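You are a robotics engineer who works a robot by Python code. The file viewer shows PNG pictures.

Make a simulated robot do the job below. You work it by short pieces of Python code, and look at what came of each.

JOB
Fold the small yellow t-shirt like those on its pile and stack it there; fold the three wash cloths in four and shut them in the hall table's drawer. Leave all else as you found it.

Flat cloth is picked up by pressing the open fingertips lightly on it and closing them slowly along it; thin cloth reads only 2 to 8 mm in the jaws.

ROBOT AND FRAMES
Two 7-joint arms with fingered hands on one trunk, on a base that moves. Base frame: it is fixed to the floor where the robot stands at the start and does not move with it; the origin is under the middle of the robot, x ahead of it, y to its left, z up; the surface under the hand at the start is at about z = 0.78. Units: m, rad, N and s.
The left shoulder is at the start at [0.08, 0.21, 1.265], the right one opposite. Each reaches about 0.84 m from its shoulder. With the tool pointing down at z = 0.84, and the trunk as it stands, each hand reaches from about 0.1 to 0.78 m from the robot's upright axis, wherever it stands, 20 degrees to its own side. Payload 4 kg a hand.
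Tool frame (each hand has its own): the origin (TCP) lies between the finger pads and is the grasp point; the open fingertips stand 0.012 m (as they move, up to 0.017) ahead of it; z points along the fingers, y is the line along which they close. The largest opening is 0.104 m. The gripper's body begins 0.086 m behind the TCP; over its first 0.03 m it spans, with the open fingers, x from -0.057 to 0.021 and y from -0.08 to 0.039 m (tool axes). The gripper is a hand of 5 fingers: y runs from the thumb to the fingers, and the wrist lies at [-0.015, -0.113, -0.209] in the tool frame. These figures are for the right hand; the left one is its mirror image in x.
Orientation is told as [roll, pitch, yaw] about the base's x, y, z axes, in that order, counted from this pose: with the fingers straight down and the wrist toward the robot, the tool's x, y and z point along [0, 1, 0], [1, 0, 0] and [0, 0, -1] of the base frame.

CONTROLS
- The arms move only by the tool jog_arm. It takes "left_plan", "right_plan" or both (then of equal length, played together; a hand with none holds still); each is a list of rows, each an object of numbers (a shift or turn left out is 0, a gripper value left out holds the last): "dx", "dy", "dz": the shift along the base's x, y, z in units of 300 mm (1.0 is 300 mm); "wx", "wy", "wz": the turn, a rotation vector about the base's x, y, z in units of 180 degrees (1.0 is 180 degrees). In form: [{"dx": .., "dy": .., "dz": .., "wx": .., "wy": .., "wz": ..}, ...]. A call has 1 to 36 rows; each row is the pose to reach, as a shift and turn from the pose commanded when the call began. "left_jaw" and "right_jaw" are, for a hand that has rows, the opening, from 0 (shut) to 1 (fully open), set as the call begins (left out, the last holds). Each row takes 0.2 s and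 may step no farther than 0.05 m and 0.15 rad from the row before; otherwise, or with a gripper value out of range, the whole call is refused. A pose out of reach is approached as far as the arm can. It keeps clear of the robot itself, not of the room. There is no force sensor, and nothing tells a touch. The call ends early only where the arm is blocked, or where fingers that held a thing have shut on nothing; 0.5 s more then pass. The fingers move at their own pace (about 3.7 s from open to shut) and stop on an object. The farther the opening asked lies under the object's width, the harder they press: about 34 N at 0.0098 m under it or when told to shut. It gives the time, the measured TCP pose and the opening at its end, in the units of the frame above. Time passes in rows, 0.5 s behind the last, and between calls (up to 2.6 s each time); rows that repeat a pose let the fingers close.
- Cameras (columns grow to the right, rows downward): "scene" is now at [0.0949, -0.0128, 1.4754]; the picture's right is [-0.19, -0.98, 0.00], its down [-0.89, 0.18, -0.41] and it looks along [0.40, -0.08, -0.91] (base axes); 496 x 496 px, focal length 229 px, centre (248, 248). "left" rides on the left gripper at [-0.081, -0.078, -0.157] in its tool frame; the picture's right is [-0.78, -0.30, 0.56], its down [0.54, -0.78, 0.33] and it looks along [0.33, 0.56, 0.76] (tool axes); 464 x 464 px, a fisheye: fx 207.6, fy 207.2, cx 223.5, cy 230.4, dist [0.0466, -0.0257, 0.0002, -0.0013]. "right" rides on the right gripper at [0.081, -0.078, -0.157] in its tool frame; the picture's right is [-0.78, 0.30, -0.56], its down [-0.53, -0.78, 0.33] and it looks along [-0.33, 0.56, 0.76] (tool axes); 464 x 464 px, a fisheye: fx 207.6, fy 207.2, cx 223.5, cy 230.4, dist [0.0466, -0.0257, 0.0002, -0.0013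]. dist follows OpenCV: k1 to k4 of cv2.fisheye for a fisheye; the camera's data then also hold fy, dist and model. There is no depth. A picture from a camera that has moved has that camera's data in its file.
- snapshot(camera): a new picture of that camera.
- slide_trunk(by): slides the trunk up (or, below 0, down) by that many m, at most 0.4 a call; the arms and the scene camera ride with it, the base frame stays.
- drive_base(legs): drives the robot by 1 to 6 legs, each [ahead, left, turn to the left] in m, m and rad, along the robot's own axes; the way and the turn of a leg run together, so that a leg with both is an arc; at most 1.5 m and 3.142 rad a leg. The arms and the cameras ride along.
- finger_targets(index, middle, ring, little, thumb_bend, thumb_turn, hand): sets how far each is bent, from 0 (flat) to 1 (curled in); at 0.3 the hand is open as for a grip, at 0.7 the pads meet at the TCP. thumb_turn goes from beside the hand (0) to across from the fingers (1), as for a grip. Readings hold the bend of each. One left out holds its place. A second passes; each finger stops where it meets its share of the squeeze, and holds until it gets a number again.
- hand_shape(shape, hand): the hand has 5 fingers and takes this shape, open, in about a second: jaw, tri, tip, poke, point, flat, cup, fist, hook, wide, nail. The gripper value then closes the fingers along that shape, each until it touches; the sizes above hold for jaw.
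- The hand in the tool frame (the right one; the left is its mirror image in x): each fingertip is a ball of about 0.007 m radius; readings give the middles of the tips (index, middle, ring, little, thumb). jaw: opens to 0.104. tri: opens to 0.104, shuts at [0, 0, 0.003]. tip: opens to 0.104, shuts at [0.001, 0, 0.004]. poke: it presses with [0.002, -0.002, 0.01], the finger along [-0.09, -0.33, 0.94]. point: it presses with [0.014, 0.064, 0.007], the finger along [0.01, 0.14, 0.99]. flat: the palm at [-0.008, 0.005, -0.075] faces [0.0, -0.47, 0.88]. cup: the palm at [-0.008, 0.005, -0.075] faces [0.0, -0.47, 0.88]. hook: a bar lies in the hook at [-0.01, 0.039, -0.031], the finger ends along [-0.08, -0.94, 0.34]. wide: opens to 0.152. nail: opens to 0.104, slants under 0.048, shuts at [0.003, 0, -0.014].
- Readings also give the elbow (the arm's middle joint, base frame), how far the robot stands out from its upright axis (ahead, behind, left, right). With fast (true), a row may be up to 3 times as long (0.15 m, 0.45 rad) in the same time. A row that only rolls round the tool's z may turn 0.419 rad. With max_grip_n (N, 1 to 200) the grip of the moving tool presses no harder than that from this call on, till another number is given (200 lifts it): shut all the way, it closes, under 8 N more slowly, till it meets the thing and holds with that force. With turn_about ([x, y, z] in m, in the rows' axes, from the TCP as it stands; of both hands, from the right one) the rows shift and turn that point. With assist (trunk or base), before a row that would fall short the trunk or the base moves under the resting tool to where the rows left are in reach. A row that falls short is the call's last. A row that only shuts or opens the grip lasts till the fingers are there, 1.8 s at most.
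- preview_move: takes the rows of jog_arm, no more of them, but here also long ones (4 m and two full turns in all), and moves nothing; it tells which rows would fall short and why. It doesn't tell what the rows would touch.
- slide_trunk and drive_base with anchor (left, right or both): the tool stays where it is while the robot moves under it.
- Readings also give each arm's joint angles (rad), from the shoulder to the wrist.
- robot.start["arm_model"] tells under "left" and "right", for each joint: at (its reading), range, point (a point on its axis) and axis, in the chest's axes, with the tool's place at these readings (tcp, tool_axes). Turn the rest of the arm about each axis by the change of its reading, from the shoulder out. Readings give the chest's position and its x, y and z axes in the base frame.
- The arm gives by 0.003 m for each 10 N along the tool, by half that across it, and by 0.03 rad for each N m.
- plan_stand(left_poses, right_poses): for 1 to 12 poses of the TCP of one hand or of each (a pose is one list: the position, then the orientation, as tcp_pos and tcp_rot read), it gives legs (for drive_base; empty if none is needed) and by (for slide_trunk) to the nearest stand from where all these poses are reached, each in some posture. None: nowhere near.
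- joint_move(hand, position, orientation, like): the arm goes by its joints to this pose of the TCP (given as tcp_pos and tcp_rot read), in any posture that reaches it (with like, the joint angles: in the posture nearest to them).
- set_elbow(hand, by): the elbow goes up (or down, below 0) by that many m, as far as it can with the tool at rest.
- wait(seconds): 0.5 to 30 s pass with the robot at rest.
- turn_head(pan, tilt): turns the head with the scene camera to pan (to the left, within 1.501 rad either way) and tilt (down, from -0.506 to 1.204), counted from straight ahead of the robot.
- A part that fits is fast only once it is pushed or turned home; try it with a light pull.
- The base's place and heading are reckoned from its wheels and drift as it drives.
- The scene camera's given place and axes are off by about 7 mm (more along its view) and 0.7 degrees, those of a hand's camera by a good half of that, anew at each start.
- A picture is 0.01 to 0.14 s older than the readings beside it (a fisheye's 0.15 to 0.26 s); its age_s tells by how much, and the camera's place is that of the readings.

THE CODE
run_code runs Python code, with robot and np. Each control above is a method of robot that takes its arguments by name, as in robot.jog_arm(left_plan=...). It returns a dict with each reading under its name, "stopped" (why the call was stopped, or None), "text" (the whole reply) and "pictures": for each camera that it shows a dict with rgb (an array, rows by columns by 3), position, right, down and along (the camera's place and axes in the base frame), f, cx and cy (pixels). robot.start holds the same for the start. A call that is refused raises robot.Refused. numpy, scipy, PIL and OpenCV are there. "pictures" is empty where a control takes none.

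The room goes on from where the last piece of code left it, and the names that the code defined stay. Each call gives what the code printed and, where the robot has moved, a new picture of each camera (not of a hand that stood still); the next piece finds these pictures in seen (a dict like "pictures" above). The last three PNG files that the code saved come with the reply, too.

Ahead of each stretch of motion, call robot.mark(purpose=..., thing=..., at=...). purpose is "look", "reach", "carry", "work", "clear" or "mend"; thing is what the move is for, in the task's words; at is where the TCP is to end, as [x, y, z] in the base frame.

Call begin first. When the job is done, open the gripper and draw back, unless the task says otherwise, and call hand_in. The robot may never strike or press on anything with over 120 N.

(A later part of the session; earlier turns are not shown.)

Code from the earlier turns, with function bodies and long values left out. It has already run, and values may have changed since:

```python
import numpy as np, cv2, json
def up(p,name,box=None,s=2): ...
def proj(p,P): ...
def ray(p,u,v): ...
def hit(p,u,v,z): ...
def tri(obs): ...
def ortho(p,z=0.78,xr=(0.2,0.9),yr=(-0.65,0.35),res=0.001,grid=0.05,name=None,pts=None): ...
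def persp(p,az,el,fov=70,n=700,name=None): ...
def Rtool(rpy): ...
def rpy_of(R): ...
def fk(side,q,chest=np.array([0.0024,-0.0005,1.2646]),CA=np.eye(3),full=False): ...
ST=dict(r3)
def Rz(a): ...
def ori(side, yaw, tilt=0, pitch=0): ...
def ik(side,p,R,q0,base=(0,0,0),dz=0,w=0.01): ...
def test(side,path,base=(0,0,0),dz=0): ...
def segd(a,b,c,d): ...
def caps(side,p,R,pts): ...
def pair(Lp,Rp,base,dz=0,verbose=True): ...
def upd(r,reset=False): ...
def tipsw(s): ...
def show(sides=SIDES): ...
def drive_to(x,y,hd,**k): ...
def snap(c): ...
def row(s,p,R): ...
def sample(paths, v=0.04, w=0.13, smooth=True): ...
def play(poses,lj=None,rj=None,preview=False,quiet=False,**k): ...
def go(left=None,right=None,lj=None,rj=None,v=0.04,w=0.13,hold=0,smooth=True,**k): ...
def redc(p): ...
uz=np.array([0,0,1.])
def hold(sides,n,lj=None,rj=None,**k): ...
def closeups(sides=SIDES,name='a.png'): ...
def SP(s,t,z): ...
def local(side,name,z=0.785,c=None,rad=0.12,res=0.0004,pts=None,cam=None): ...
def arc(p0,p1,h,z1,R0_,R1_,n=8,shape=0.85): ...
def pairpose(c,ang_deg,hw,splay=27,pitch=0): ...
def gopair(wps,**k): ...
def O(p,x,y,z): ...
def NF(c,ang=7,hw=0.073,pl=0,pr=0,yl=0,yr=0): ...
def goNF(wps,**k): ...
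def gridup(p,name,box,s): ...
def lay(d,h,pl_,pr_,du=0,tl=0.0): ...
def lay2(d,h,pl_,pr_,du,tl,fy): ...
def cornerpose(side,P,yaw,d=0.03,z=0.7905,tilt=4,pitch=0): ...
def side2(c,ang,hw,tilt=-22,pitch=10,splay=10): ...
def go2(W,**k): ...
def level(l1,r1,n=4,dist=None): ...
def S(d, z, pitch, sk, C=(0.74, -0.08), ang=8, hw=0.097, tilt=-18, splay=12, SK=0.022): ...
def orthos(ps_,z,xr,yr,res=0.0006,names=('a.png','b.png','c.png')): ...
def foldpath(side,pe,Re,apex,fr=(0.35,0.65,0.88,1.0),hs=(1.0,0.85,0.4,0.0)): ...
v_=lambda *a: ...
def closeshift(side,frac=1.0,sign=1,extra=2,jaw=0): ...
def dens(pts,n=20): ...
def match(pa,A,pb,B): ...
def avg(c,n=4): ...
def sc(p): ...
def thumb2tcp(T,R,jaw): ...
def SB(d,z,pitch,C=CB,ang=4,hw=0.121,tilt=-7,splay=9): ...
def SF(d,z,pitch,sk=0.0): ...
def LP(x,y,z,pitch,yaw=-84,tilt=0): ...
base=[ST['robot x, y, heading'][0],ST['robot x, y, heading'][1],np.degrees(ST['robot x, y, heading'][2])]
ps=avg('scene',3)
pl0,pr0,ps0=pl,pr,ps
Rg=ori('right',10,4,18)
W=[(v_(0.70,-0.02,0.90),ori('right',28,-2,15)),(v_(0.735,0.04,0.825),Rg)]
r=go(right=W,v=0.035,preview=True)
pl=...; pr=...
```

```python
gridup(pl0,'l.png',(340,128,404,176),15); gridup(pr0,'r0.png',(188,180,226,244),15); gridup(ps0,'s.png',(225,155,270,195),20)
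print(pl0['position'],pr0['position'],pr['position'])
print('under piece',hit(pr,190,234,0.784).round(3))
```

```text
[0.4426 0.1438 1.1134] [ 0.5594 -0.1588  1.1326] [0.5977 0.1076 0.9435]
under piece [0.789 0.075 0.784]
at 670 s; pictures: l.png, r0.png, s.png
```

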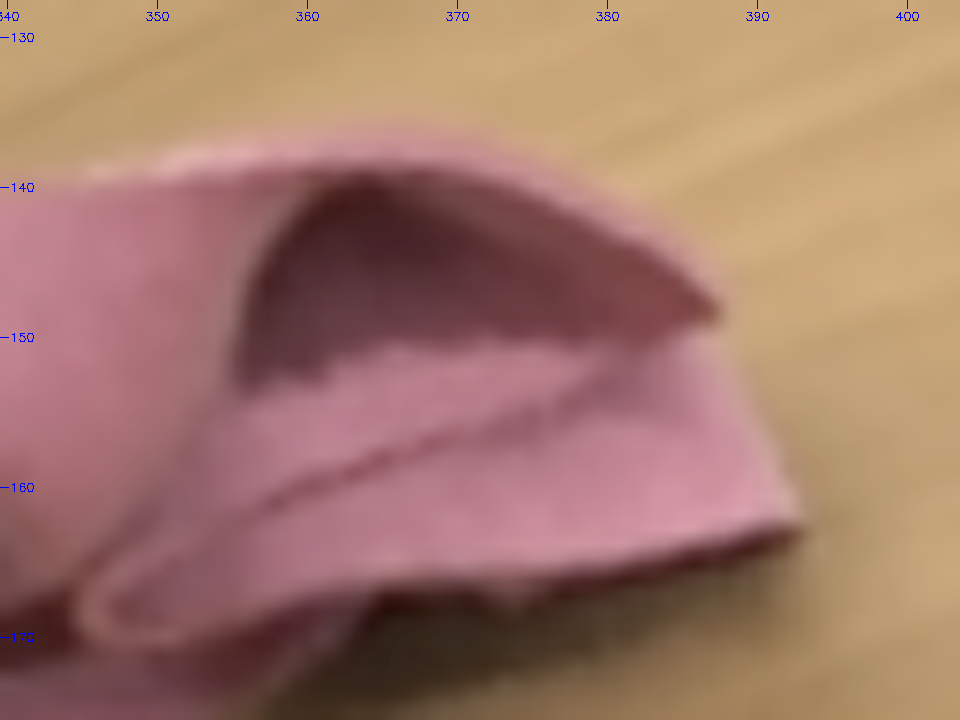

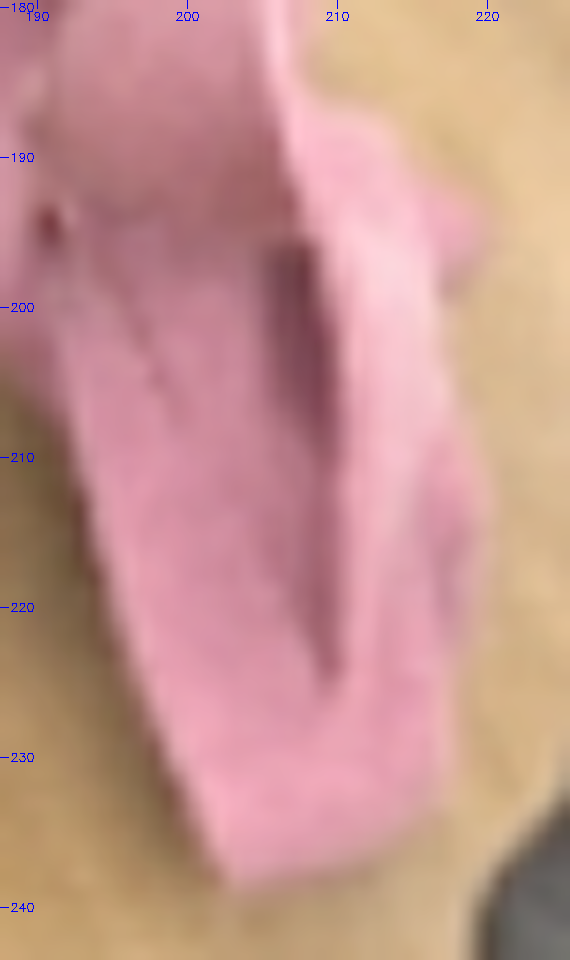

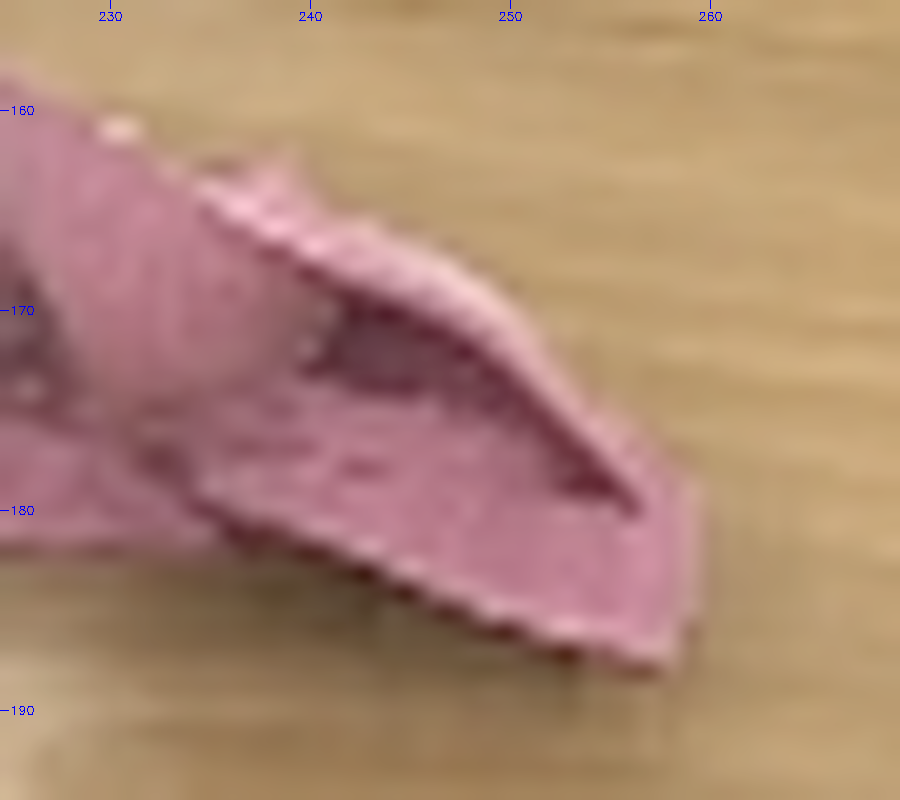

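```python
Rg=ori('right',10,4,7); Pg=v_(0.803,0.052,0.7935)
W=[(v_(0.765,0.048,0.852),ori('right',10,4,14)),(v_(0.801,0.052,0.845),Rg),(v_(0.803,0.052,0.815),Rg),(Pg,Rg)]
r=go(right=W,v=[0.02,0.02,0.015,0.01],preview=True)
if 'every row' in r['text']:
    robot.mark(purpose='reach',thing='pink wash cloth, corner',at=Pg.tolist())
    go(right=W,v=[0.02,0.02,0.015,0.01],rj=0.64)
    p1=snap('right')
    play({'right':[(Pg-uz*0.003*u,Rg) for u in np.linspace(0,1,11)[1:]]+[(Pg-uz*0.003,Rg)]*2},None,0)
    pr=snap('right'); pl=snap('left')
    print(np.array(ST['right_fingertips']).round(4))
    gridup(p1,'r0.png',(130,190,290,330),6); gridup(pr,'r.png',(130,190,290,330),6); gridup(pl,'l.png',(295,115,425,205),8)
```

```text
9 rows: every row is in reach
right fingertips at the last pose, as now bent (base frame): [[0.835, 0.064, 0.793], [0.838, 0.048, 0.795], [0.841, 0.032, 0.8], [0.843, 0.018, 0.813], [0.77, 0.046, 0.787]]
t 672.6 stopped None base [0.1064, -0.1587, 0.629] chest z 1.2657
  right [0.8032 0.0533 0.7971] dev mm [0.2 1.3 3.6] rot dev [-0.001 -0.002  0.005] open 0.0658 tip bottom z [0.791  0.792  0.7967 0.8099 0.7826] elb [ 0.52 -0.22  1.08]
t 678.2 stopped None base [0.1064, -0.1587, 0.629] chest z 1.2656
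  right [0.8037 0.0529 0.7953] dev mm [0.7 0.9 4.8] rot dev [ 0.002 -0.009  0.005] open 0.0 tip bottom z [0.7854 0.7841 0.7893 0.803  0.7855] elb [ 0.52 -0.22  1.08]
[[ 0.0071  0.009   0.0036]
 [-0.0108  0.0042  0.0056]
 [-0.0271 -0.0004  0.0008]
 [-0.0423  0.0023 -0.0116]
 [ 0.001  -0.0086  0.0016]]
at 678 s; pictures: scene, right, r0.png, r.png, l.png
```

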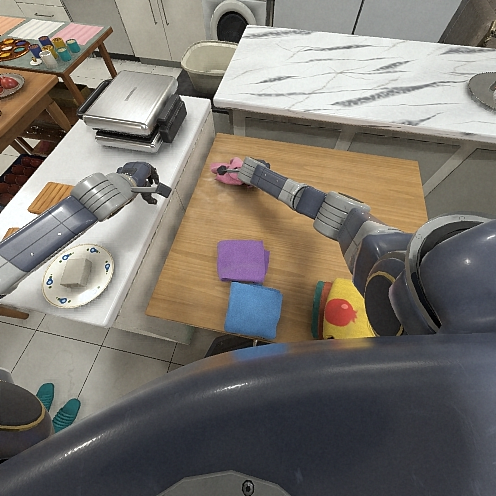

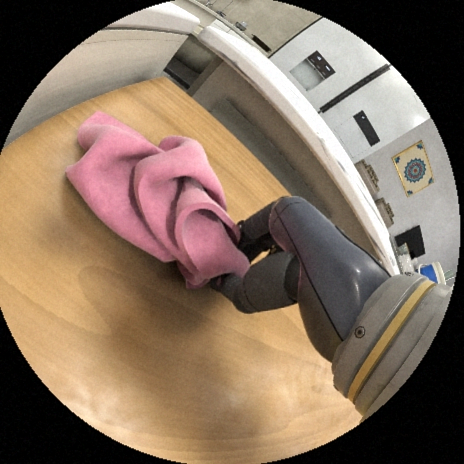

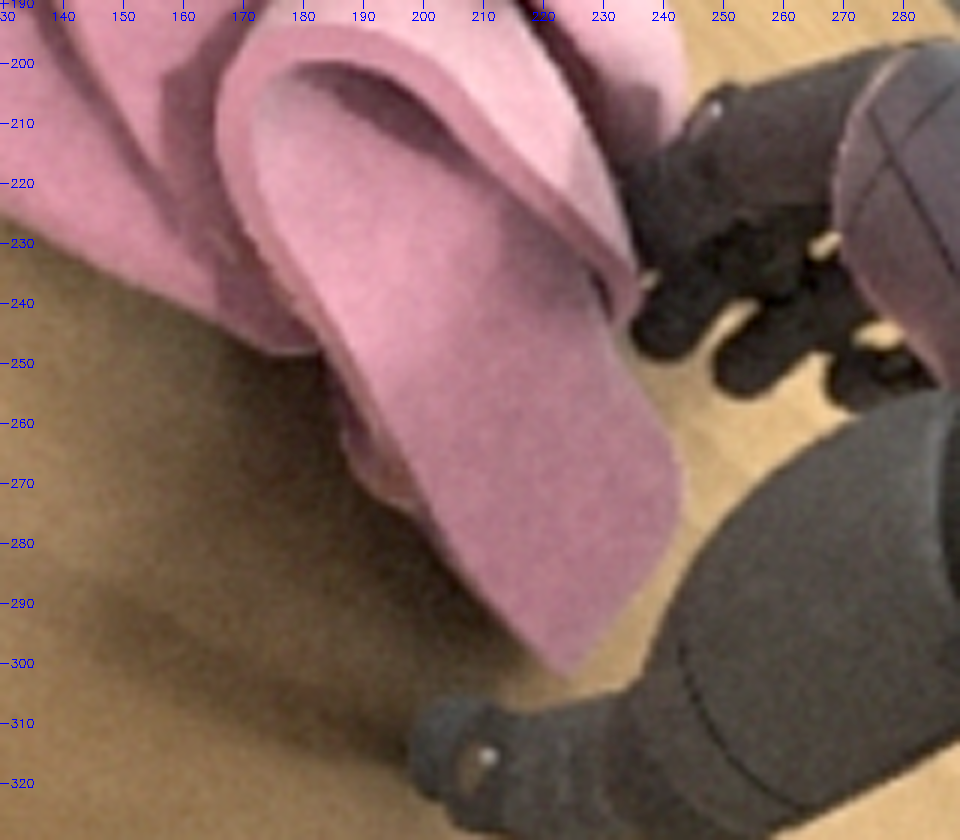

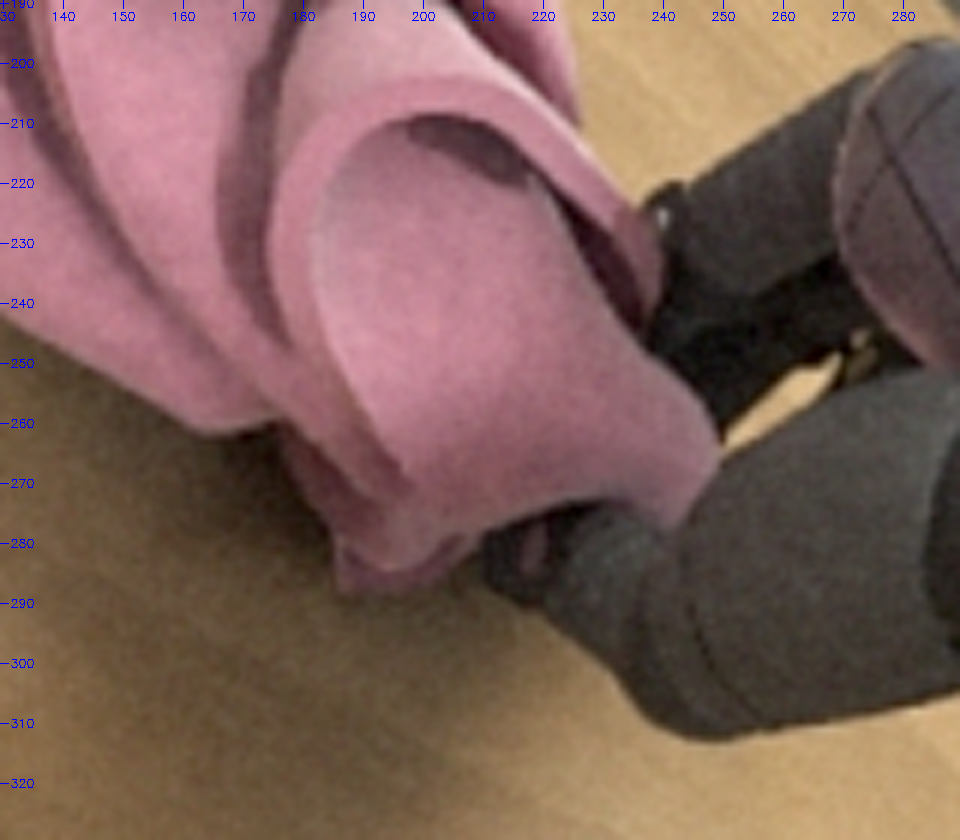

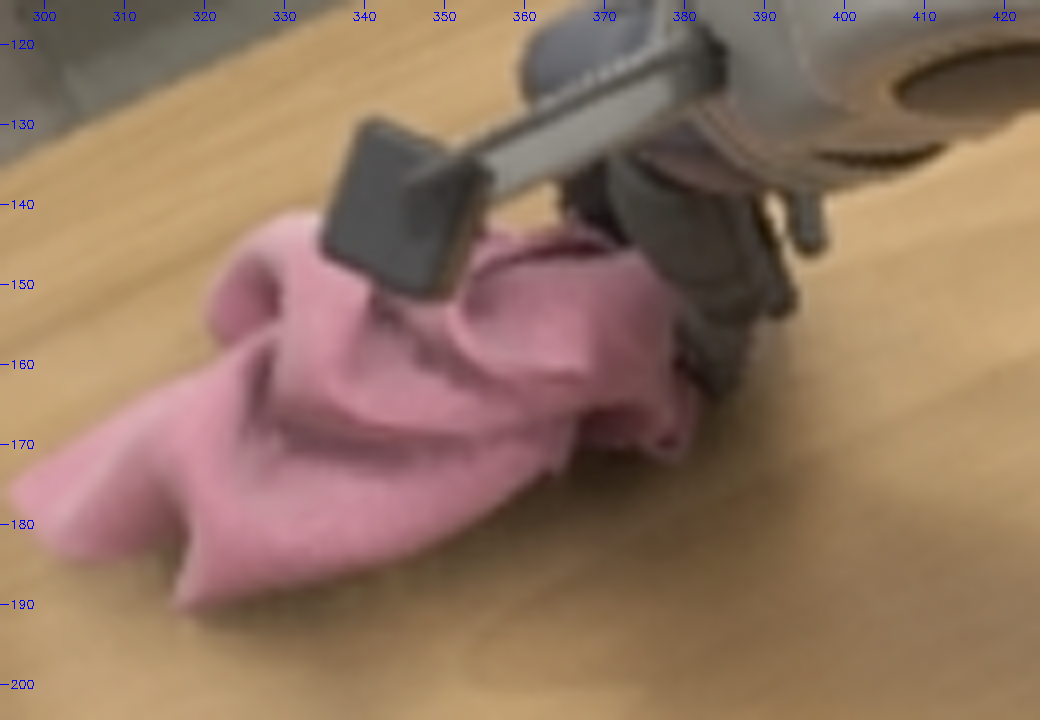

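```python
W=[(v_(0.80,0.05,0.83),Rg),(v_(0.77,0.02,0.95),ori('right',15,6,5)),(v_(0.72,-0.03,1.09),ori('right',20,12,0)),(v_(0.68,-0.08,1.19),ori('right',20,18,-5))]
r=go(right=W,v=[0.015,0.03,0.035,0.03],preview=True)
if 'every row' in r['text']:
    robot.mark(purpose='carry',thing='pink wash cloth, hang it out',at=W[-1][0].tolist())
    go(right=W,v=[0.015,0.03,0.035,0.03])
    pr=snap('right'); pl=snap('left'); ps=snap('scene')
    print(np.array(ST['right_fingertips']).round(4))
    up(pr,'r.png',(0,100,330,400),3); up(pl,'l.png',(264,0,464,250),4); up(ps,'s.png',(200,40,400,260),4)
```

```text
16 rows: every row is in reach
right fingertips at the last pose, as now bent (base frame): [[0.686, -0.071, 1.184], [0.689, -0.089, 1.189], [0.689, -0.104, 1.198], [0.695, -0.112, 1.215], [0.671, -0.082, 1.189]]
t 681.9 stopped None base [0.1064, -0.1587, 0.629] chest z 1.267
  right [ 0.6795 -0.08    1.1909] dev mm [-0.5  0.   0.9] rot dev [ 0.004 -0.003 -0.001] open 0.0 tip bottom z [1.1776 1.1816 1.1915 1.2077 1.1808] elb [ 0.59 -0.34  1.27]
[[ 0.0071  0.009   0.0036]
 [-0.0108  0.0042  0.0056]
 [-0.0271 -0.0004  0.0008]
 [-0.0423  0.0023 -0.0116]
 [ 0.0018 -0.0083  0.0034]]
at 683 s; pictures: scene, right, r.png, l.png, s.png
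```

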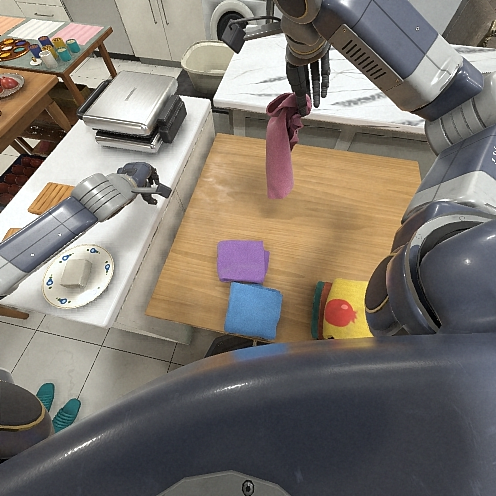

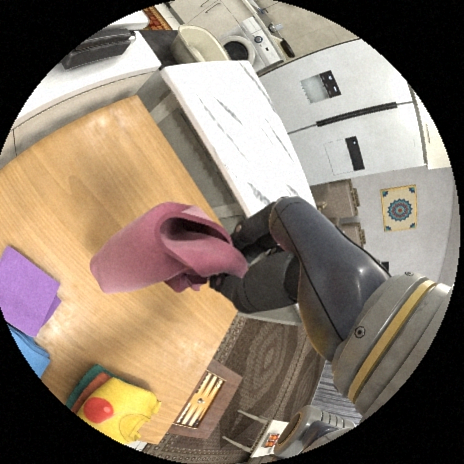

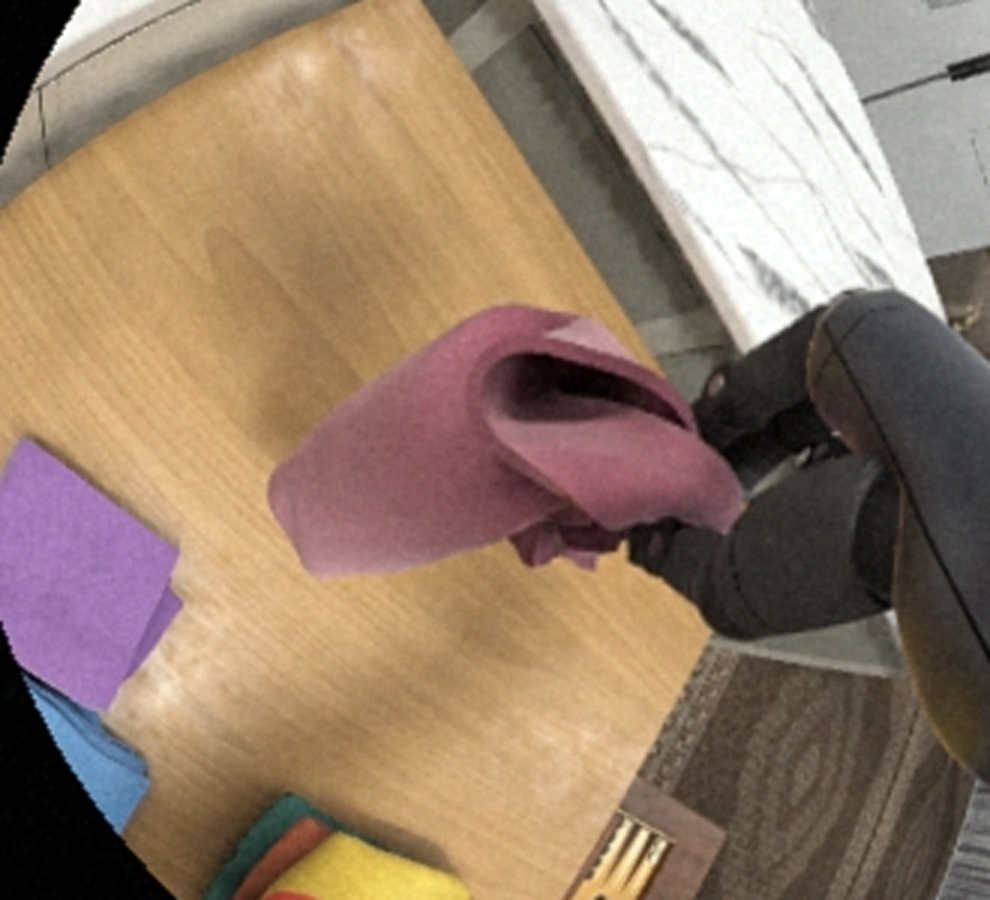

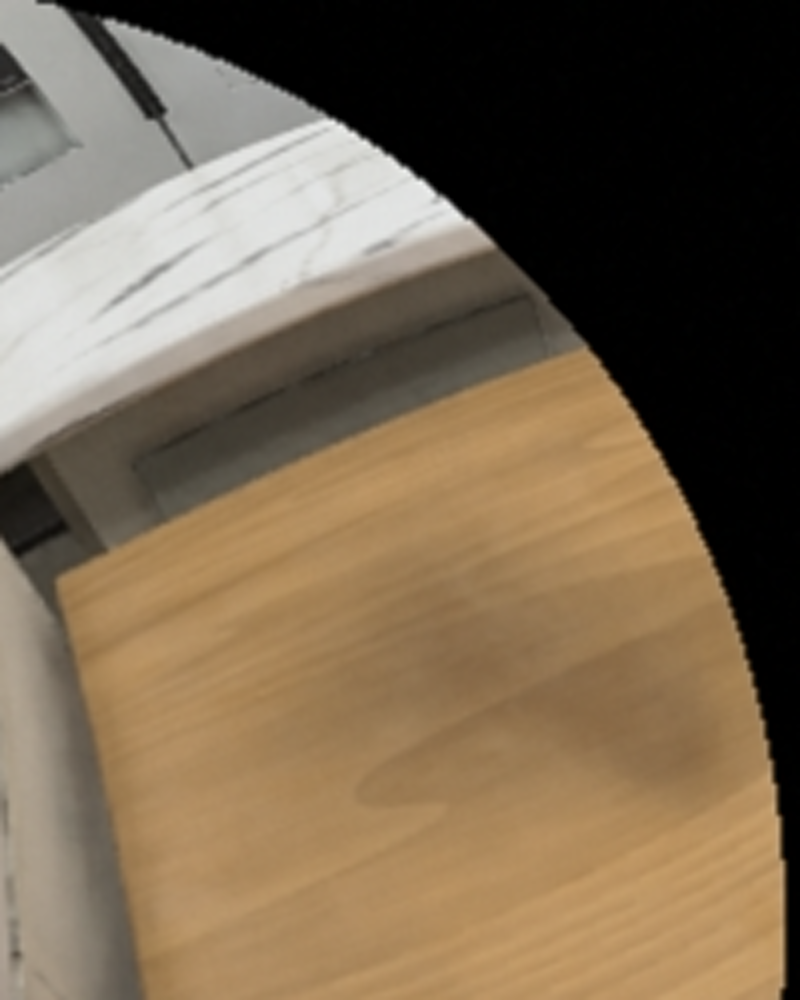

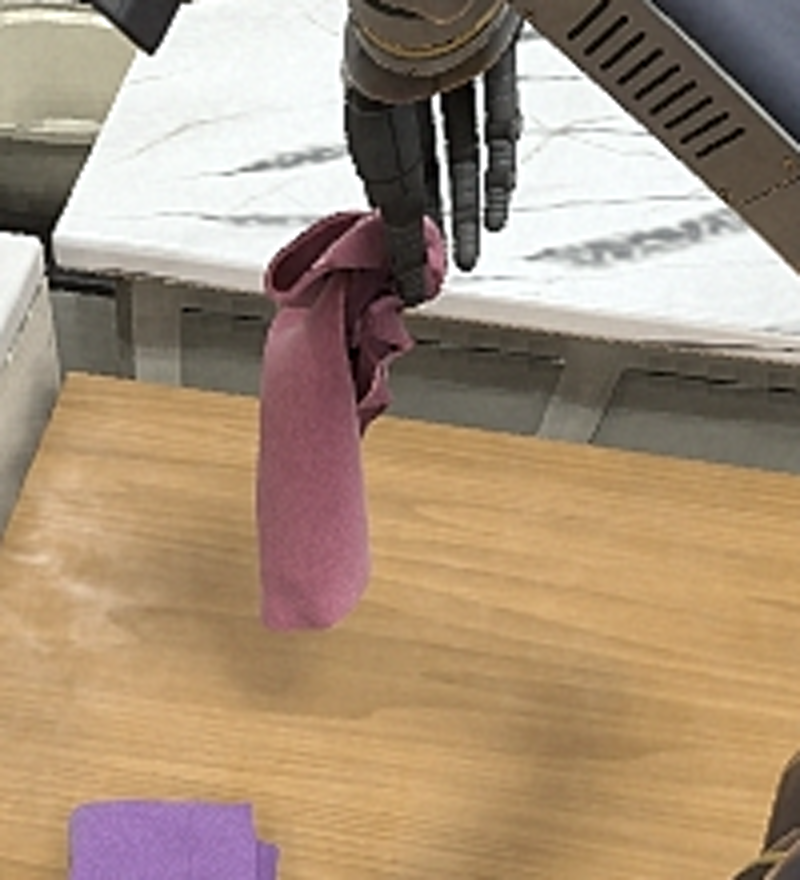

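```python
print('bottom',tri([(pr,105,292),(sc(ps),266.5,197)]),tri([(pr,89,263),(sc(ps),266.5,197)]))
W=[(v_(0.555,0.17,0.975),ori('left',25,-30,8)),(v_(0.60,0.08,0.96),ori('left',30,-62,0))]
r=go(left=W,v=0.035,preview=True)
if 'every row' in r['text']:
    robot.mark(purpose='reach',thing='pink wash cloth, a free corner',at=W[-1][0].tolist())
    go(left=W,v=0.035)
    pr=snap('right'); pl=snap('left'); ps=snap('scene')
    up(pr,'r.png',(0,100,330,400),3); up(pl,'l.png',(200,80,464,360),4); up(ps,'s.png',(200,40,400,260),4)
```

```text
bottom (array([ 0.59781844, -0.06245816,  0.99791829]), [0.0238, 0.0238]) (array([ 0.62523622, -0.0391504 ,  0.94361588]), [0.0038, 0.0038])
9 rows: every row is in reach
left fingertips at the last pose, as now bent (base frame): [[0.628, 0.09, 0.964], [0.624, 0.097, 0.949], [0.619, 0.106, 0.936], [0.612, 0.123, 0.928], [0.575, 0.064, 0.959]]
t 687.4 stopped None base [0.1065, -0.1587, 0.629] chest z 1.2654
  left [0.599  0.0811 0.9606] dev mm [-1.   1.1  0.6] rot dev [0.003 0.004 0.001] open 0.0442 tip bottom z [0.9566 0.9421 0.9295 0.9212 0.9523] elb [0.11 0.27 1.06]
at 688 s; pictures: scene, left, r.png, l.png, s.png
```

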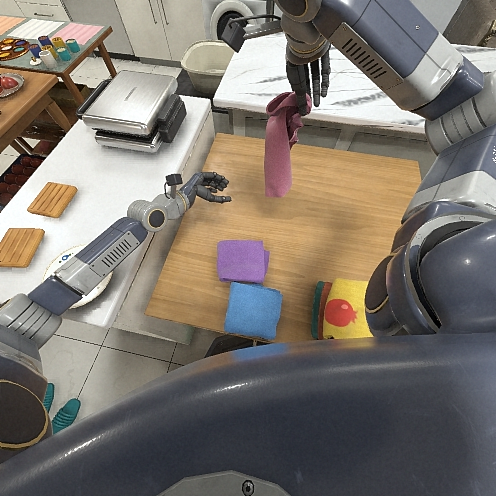

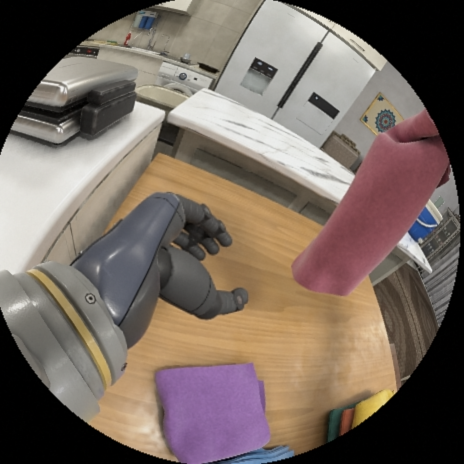

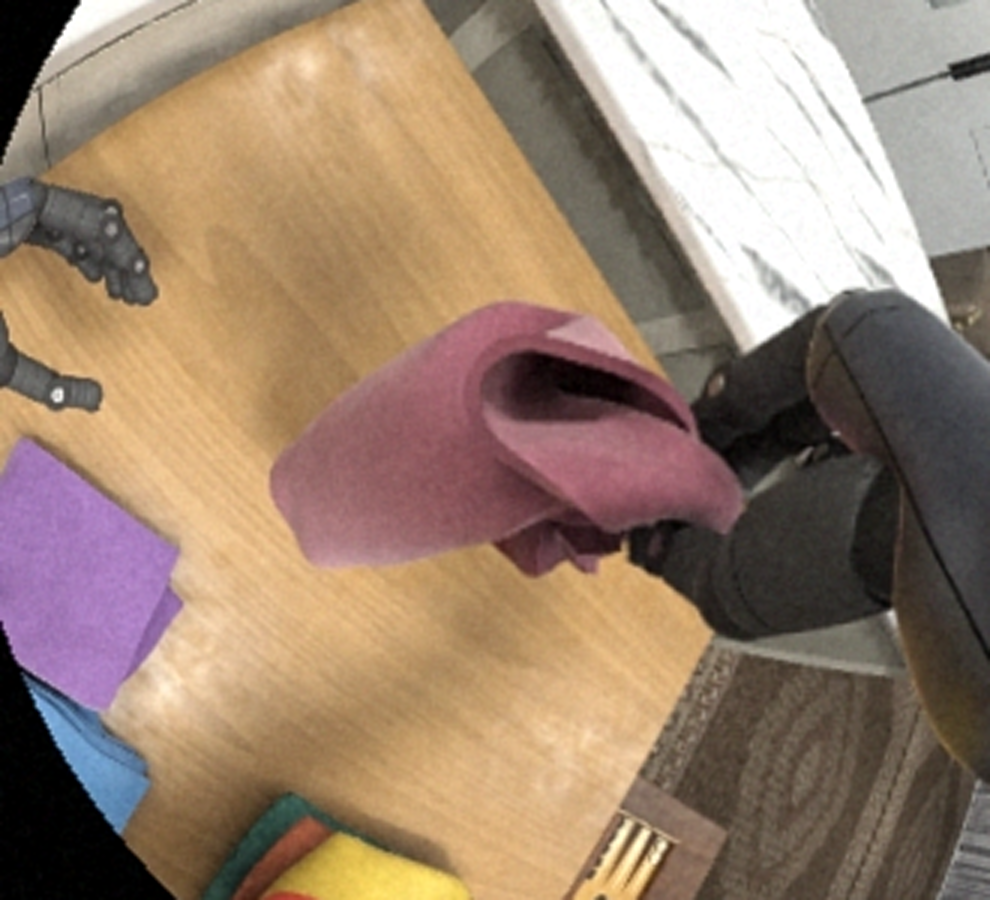

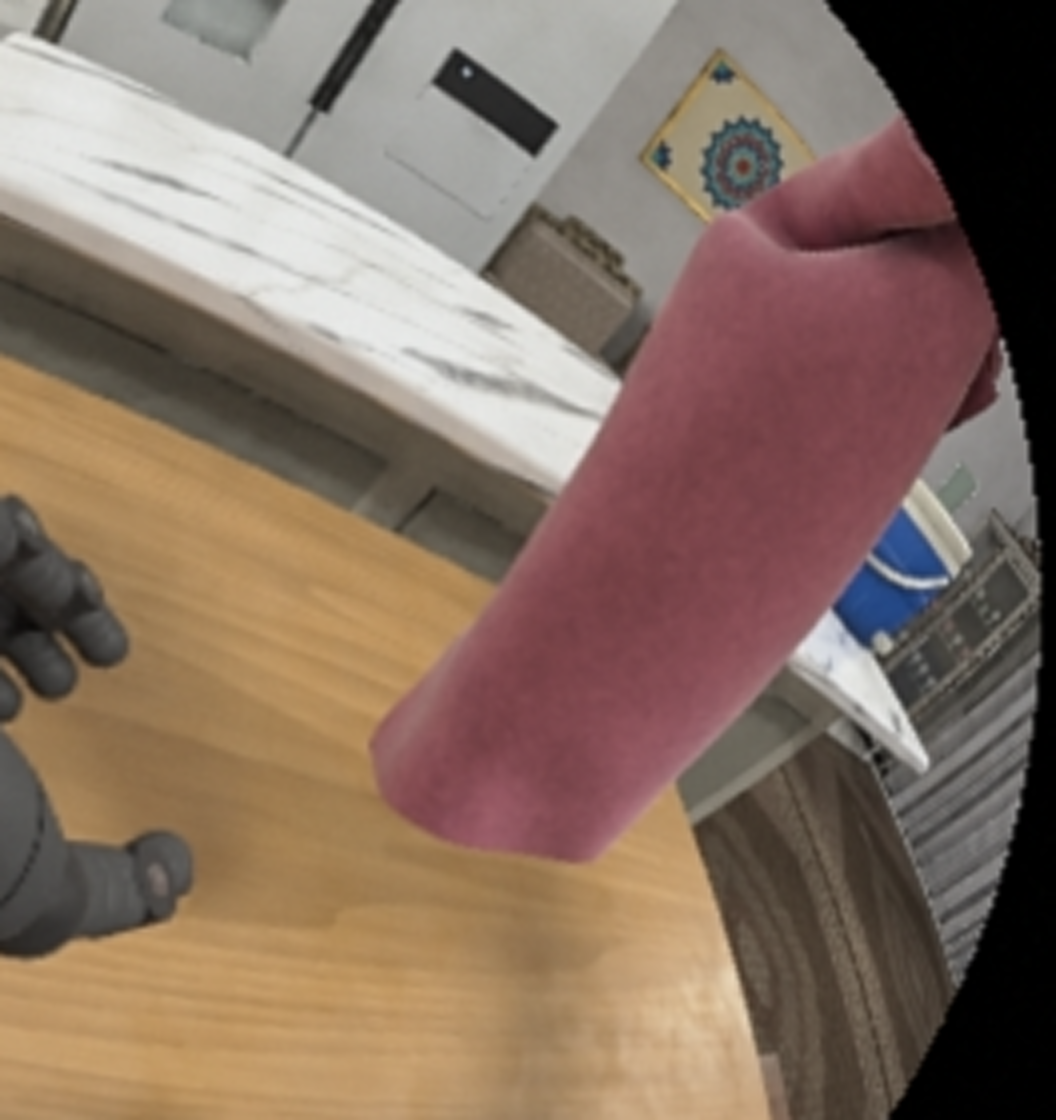

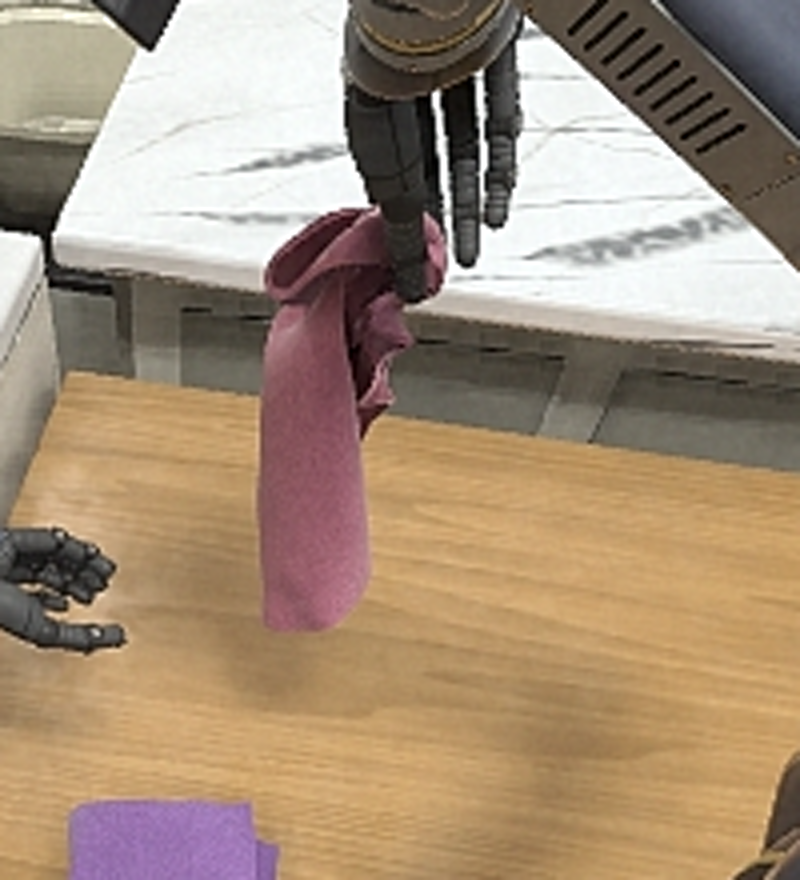

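```python
W=[(v_(0.68,-0.08,1.19),ori('right',80,15,-8)),(v_(0.675,-0.075,1.19),ori('right',140,15,-8))]
r=go(right=W,w=0.12,preview=True)
if 'every row' in r['text']:
    robot.mark(purpose='work',thing='pink wash cloth, turn its corners to the left hand',at=W[-1][0].tolist())
    go(right=W,w=0.12)
    pr=snap('right'); pl=snap('left'); ps=snap('scene')
    up(pr,'r.png',(0,100,330,400),3); up(pl,'l.png',(200,80,464,360),4); up(ps,'s.png',(200,40,400,260),4)
```

```text
18 rows: every row is in reach
right fingertips at the last pose, as now bent (base frame): [[0.665, -0.073, 1.183], [0.68, -0.062, 1.188], [0.692, -0.054, 1.196], [0.696, -0.043, 1.212], [0.681, -0.081, 1.188]]
t 692.8 stopped None base [0.1065, -0.1587, 0.629] chest z 1.2648
  right [ 0.6752 -0.075   1.1899] dev mm [ 0.2  0.  -0.1] rot dev [0.001 0.    0.002] open 0.0 tip bottom z [1.1747 1.1818 1.1892 1.2047 1.1801] elb [ 0.58 -0.38  1.25]
at 693 s; pictures: scene, right, r.png, l.png, s.png
```

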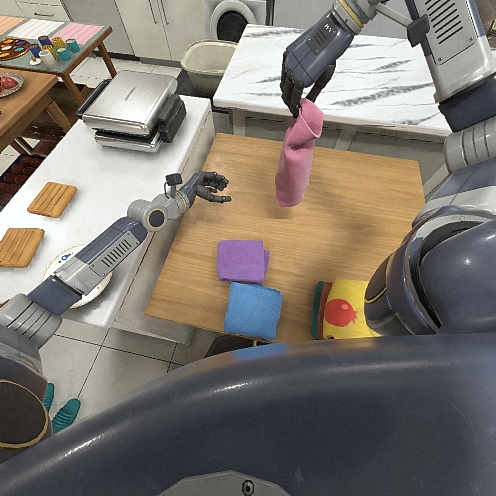

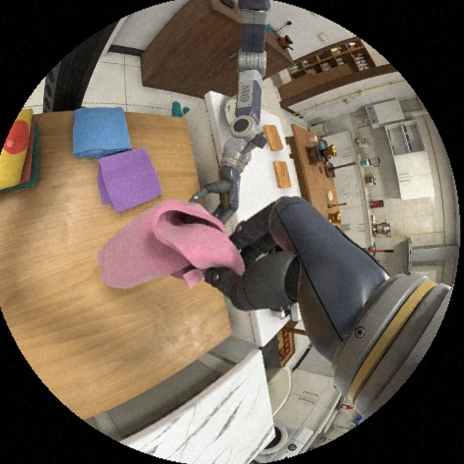

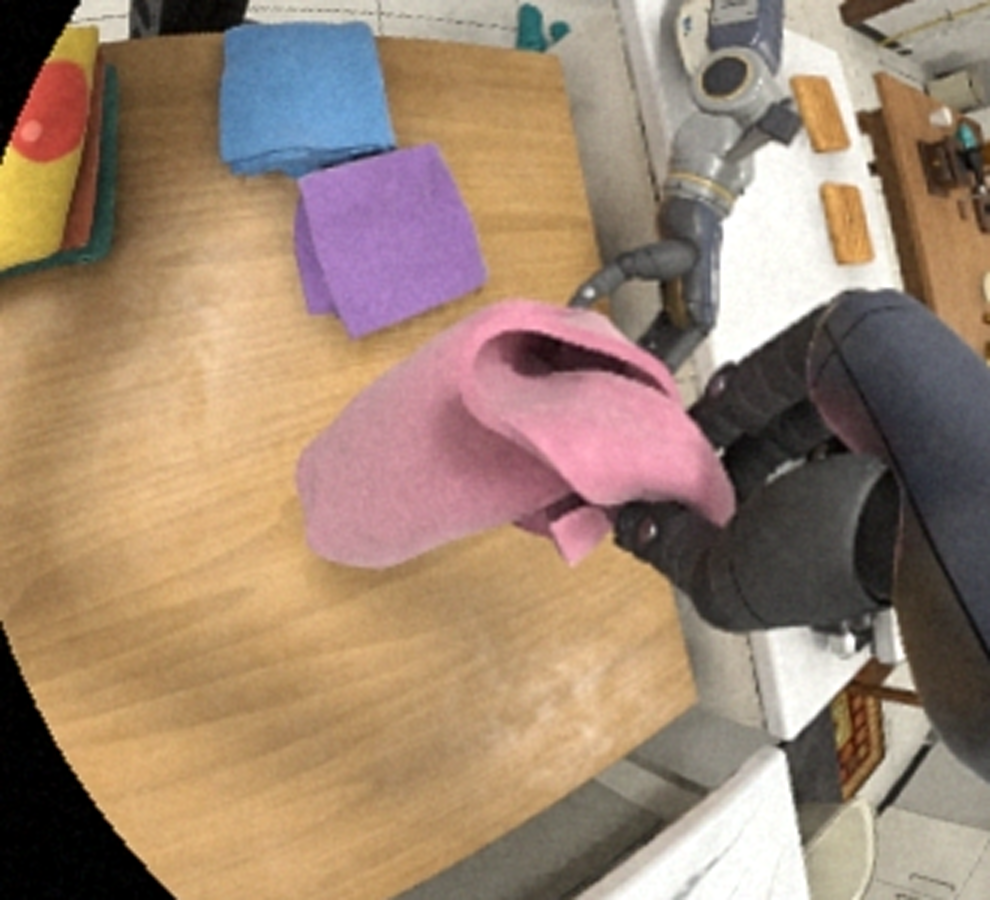

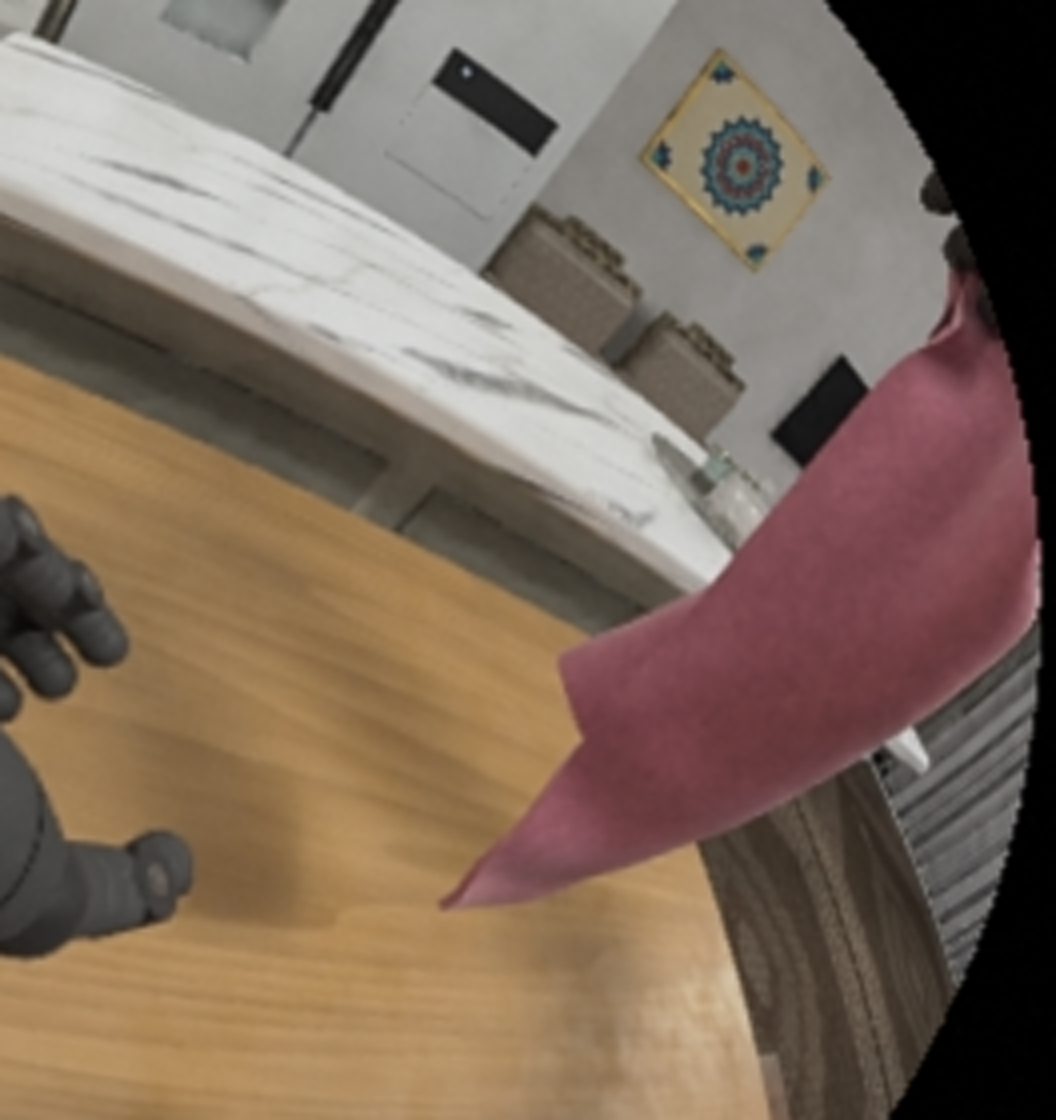

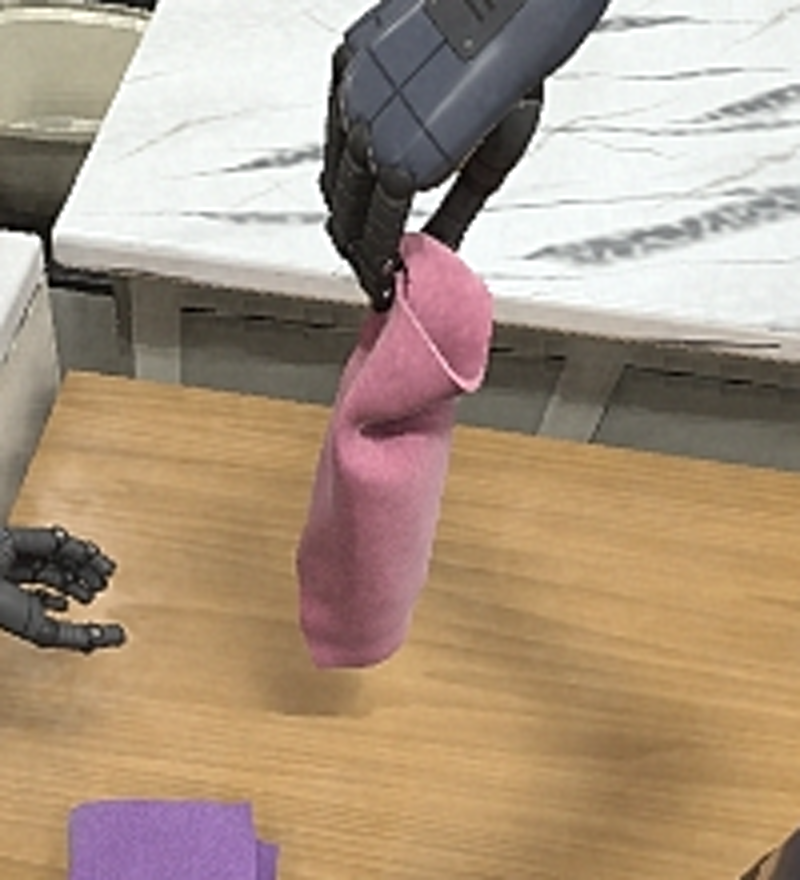

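```python
plA=snap('left'); gridup(plA,'l0.png',(290,170,440,320),5)
W=[((v_(0.63,0.09,0.985),ori('left',12,-68,0)),(v_(0.655,-0.08,1.19),ori('right',183,15,-8)))]
pair([w[0] for w in W],[w[1] for w in W],base)
r=go2(W,w=0.1,preview=True)
if 'every row' in r['text']:
    robot.mark(purpose='reach',thing='pink wash cloth, a free corner',at=W[-1][0][0].tolist())
    go2(W,w=0.1)
    pl=snap('left'); ps=snap('scene')
    up(pl,'l.png',(200,80,464,360),4); up(ps,'s.png',(200,40,400,260),4)
```

```text
gap 0.230 | l e0.000 a0.00 ext0.52 q6 -0.83 elb[0.18 0.23 1.06] | r e0.000 a0.00 ext0.50 q6 -1.96 elb[ 0.58 -0.36  1.33]
8 rows: every row is in reach
left fingertips at the last pose, as now bent (base frame): [[0.659, 0.091, 0.99], [0.657, 0.097, 0.974], [0.657, 0.106, 0.96], [0.655, 0.124, 0.95], [0.6, 0.082, 0.984]]
right fingertips at the last pose, as now bent (base frame): [[0.644, -0.084, 1.182], [0.654, -0.068, 1.189], [0.654, -0.053, 1.196], [0.649, -0.042, 1.212], [0.663, -0.086, 1.187]]
t 697.4 stopped None base [0.1065, -0.1587, 0.629] chest z 1.265
  left [0.6294 0.0904 0.9854] dev mm [-0.6  0.4  0.4] rot dev [0.002 0.    0.004] open 0.0442 tip bottom z [0.9821 0.9668 0.9531 0.9429 0.9773] elb [0.17 0.25 1.07]
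  right [ 0.6553 -0.0791  1.1905] dev mm [0.3 0.9 0.5] rot dev [-0.001  0.006 -0.001] open 0.0 tip bottom z [1.1753 1.183  1.1898 1.2052 1.1799] elb [ 0.58 -0.36  1.32]
at 698 s; pictures: scene, right, left, l0.png, l.png, s.png
```

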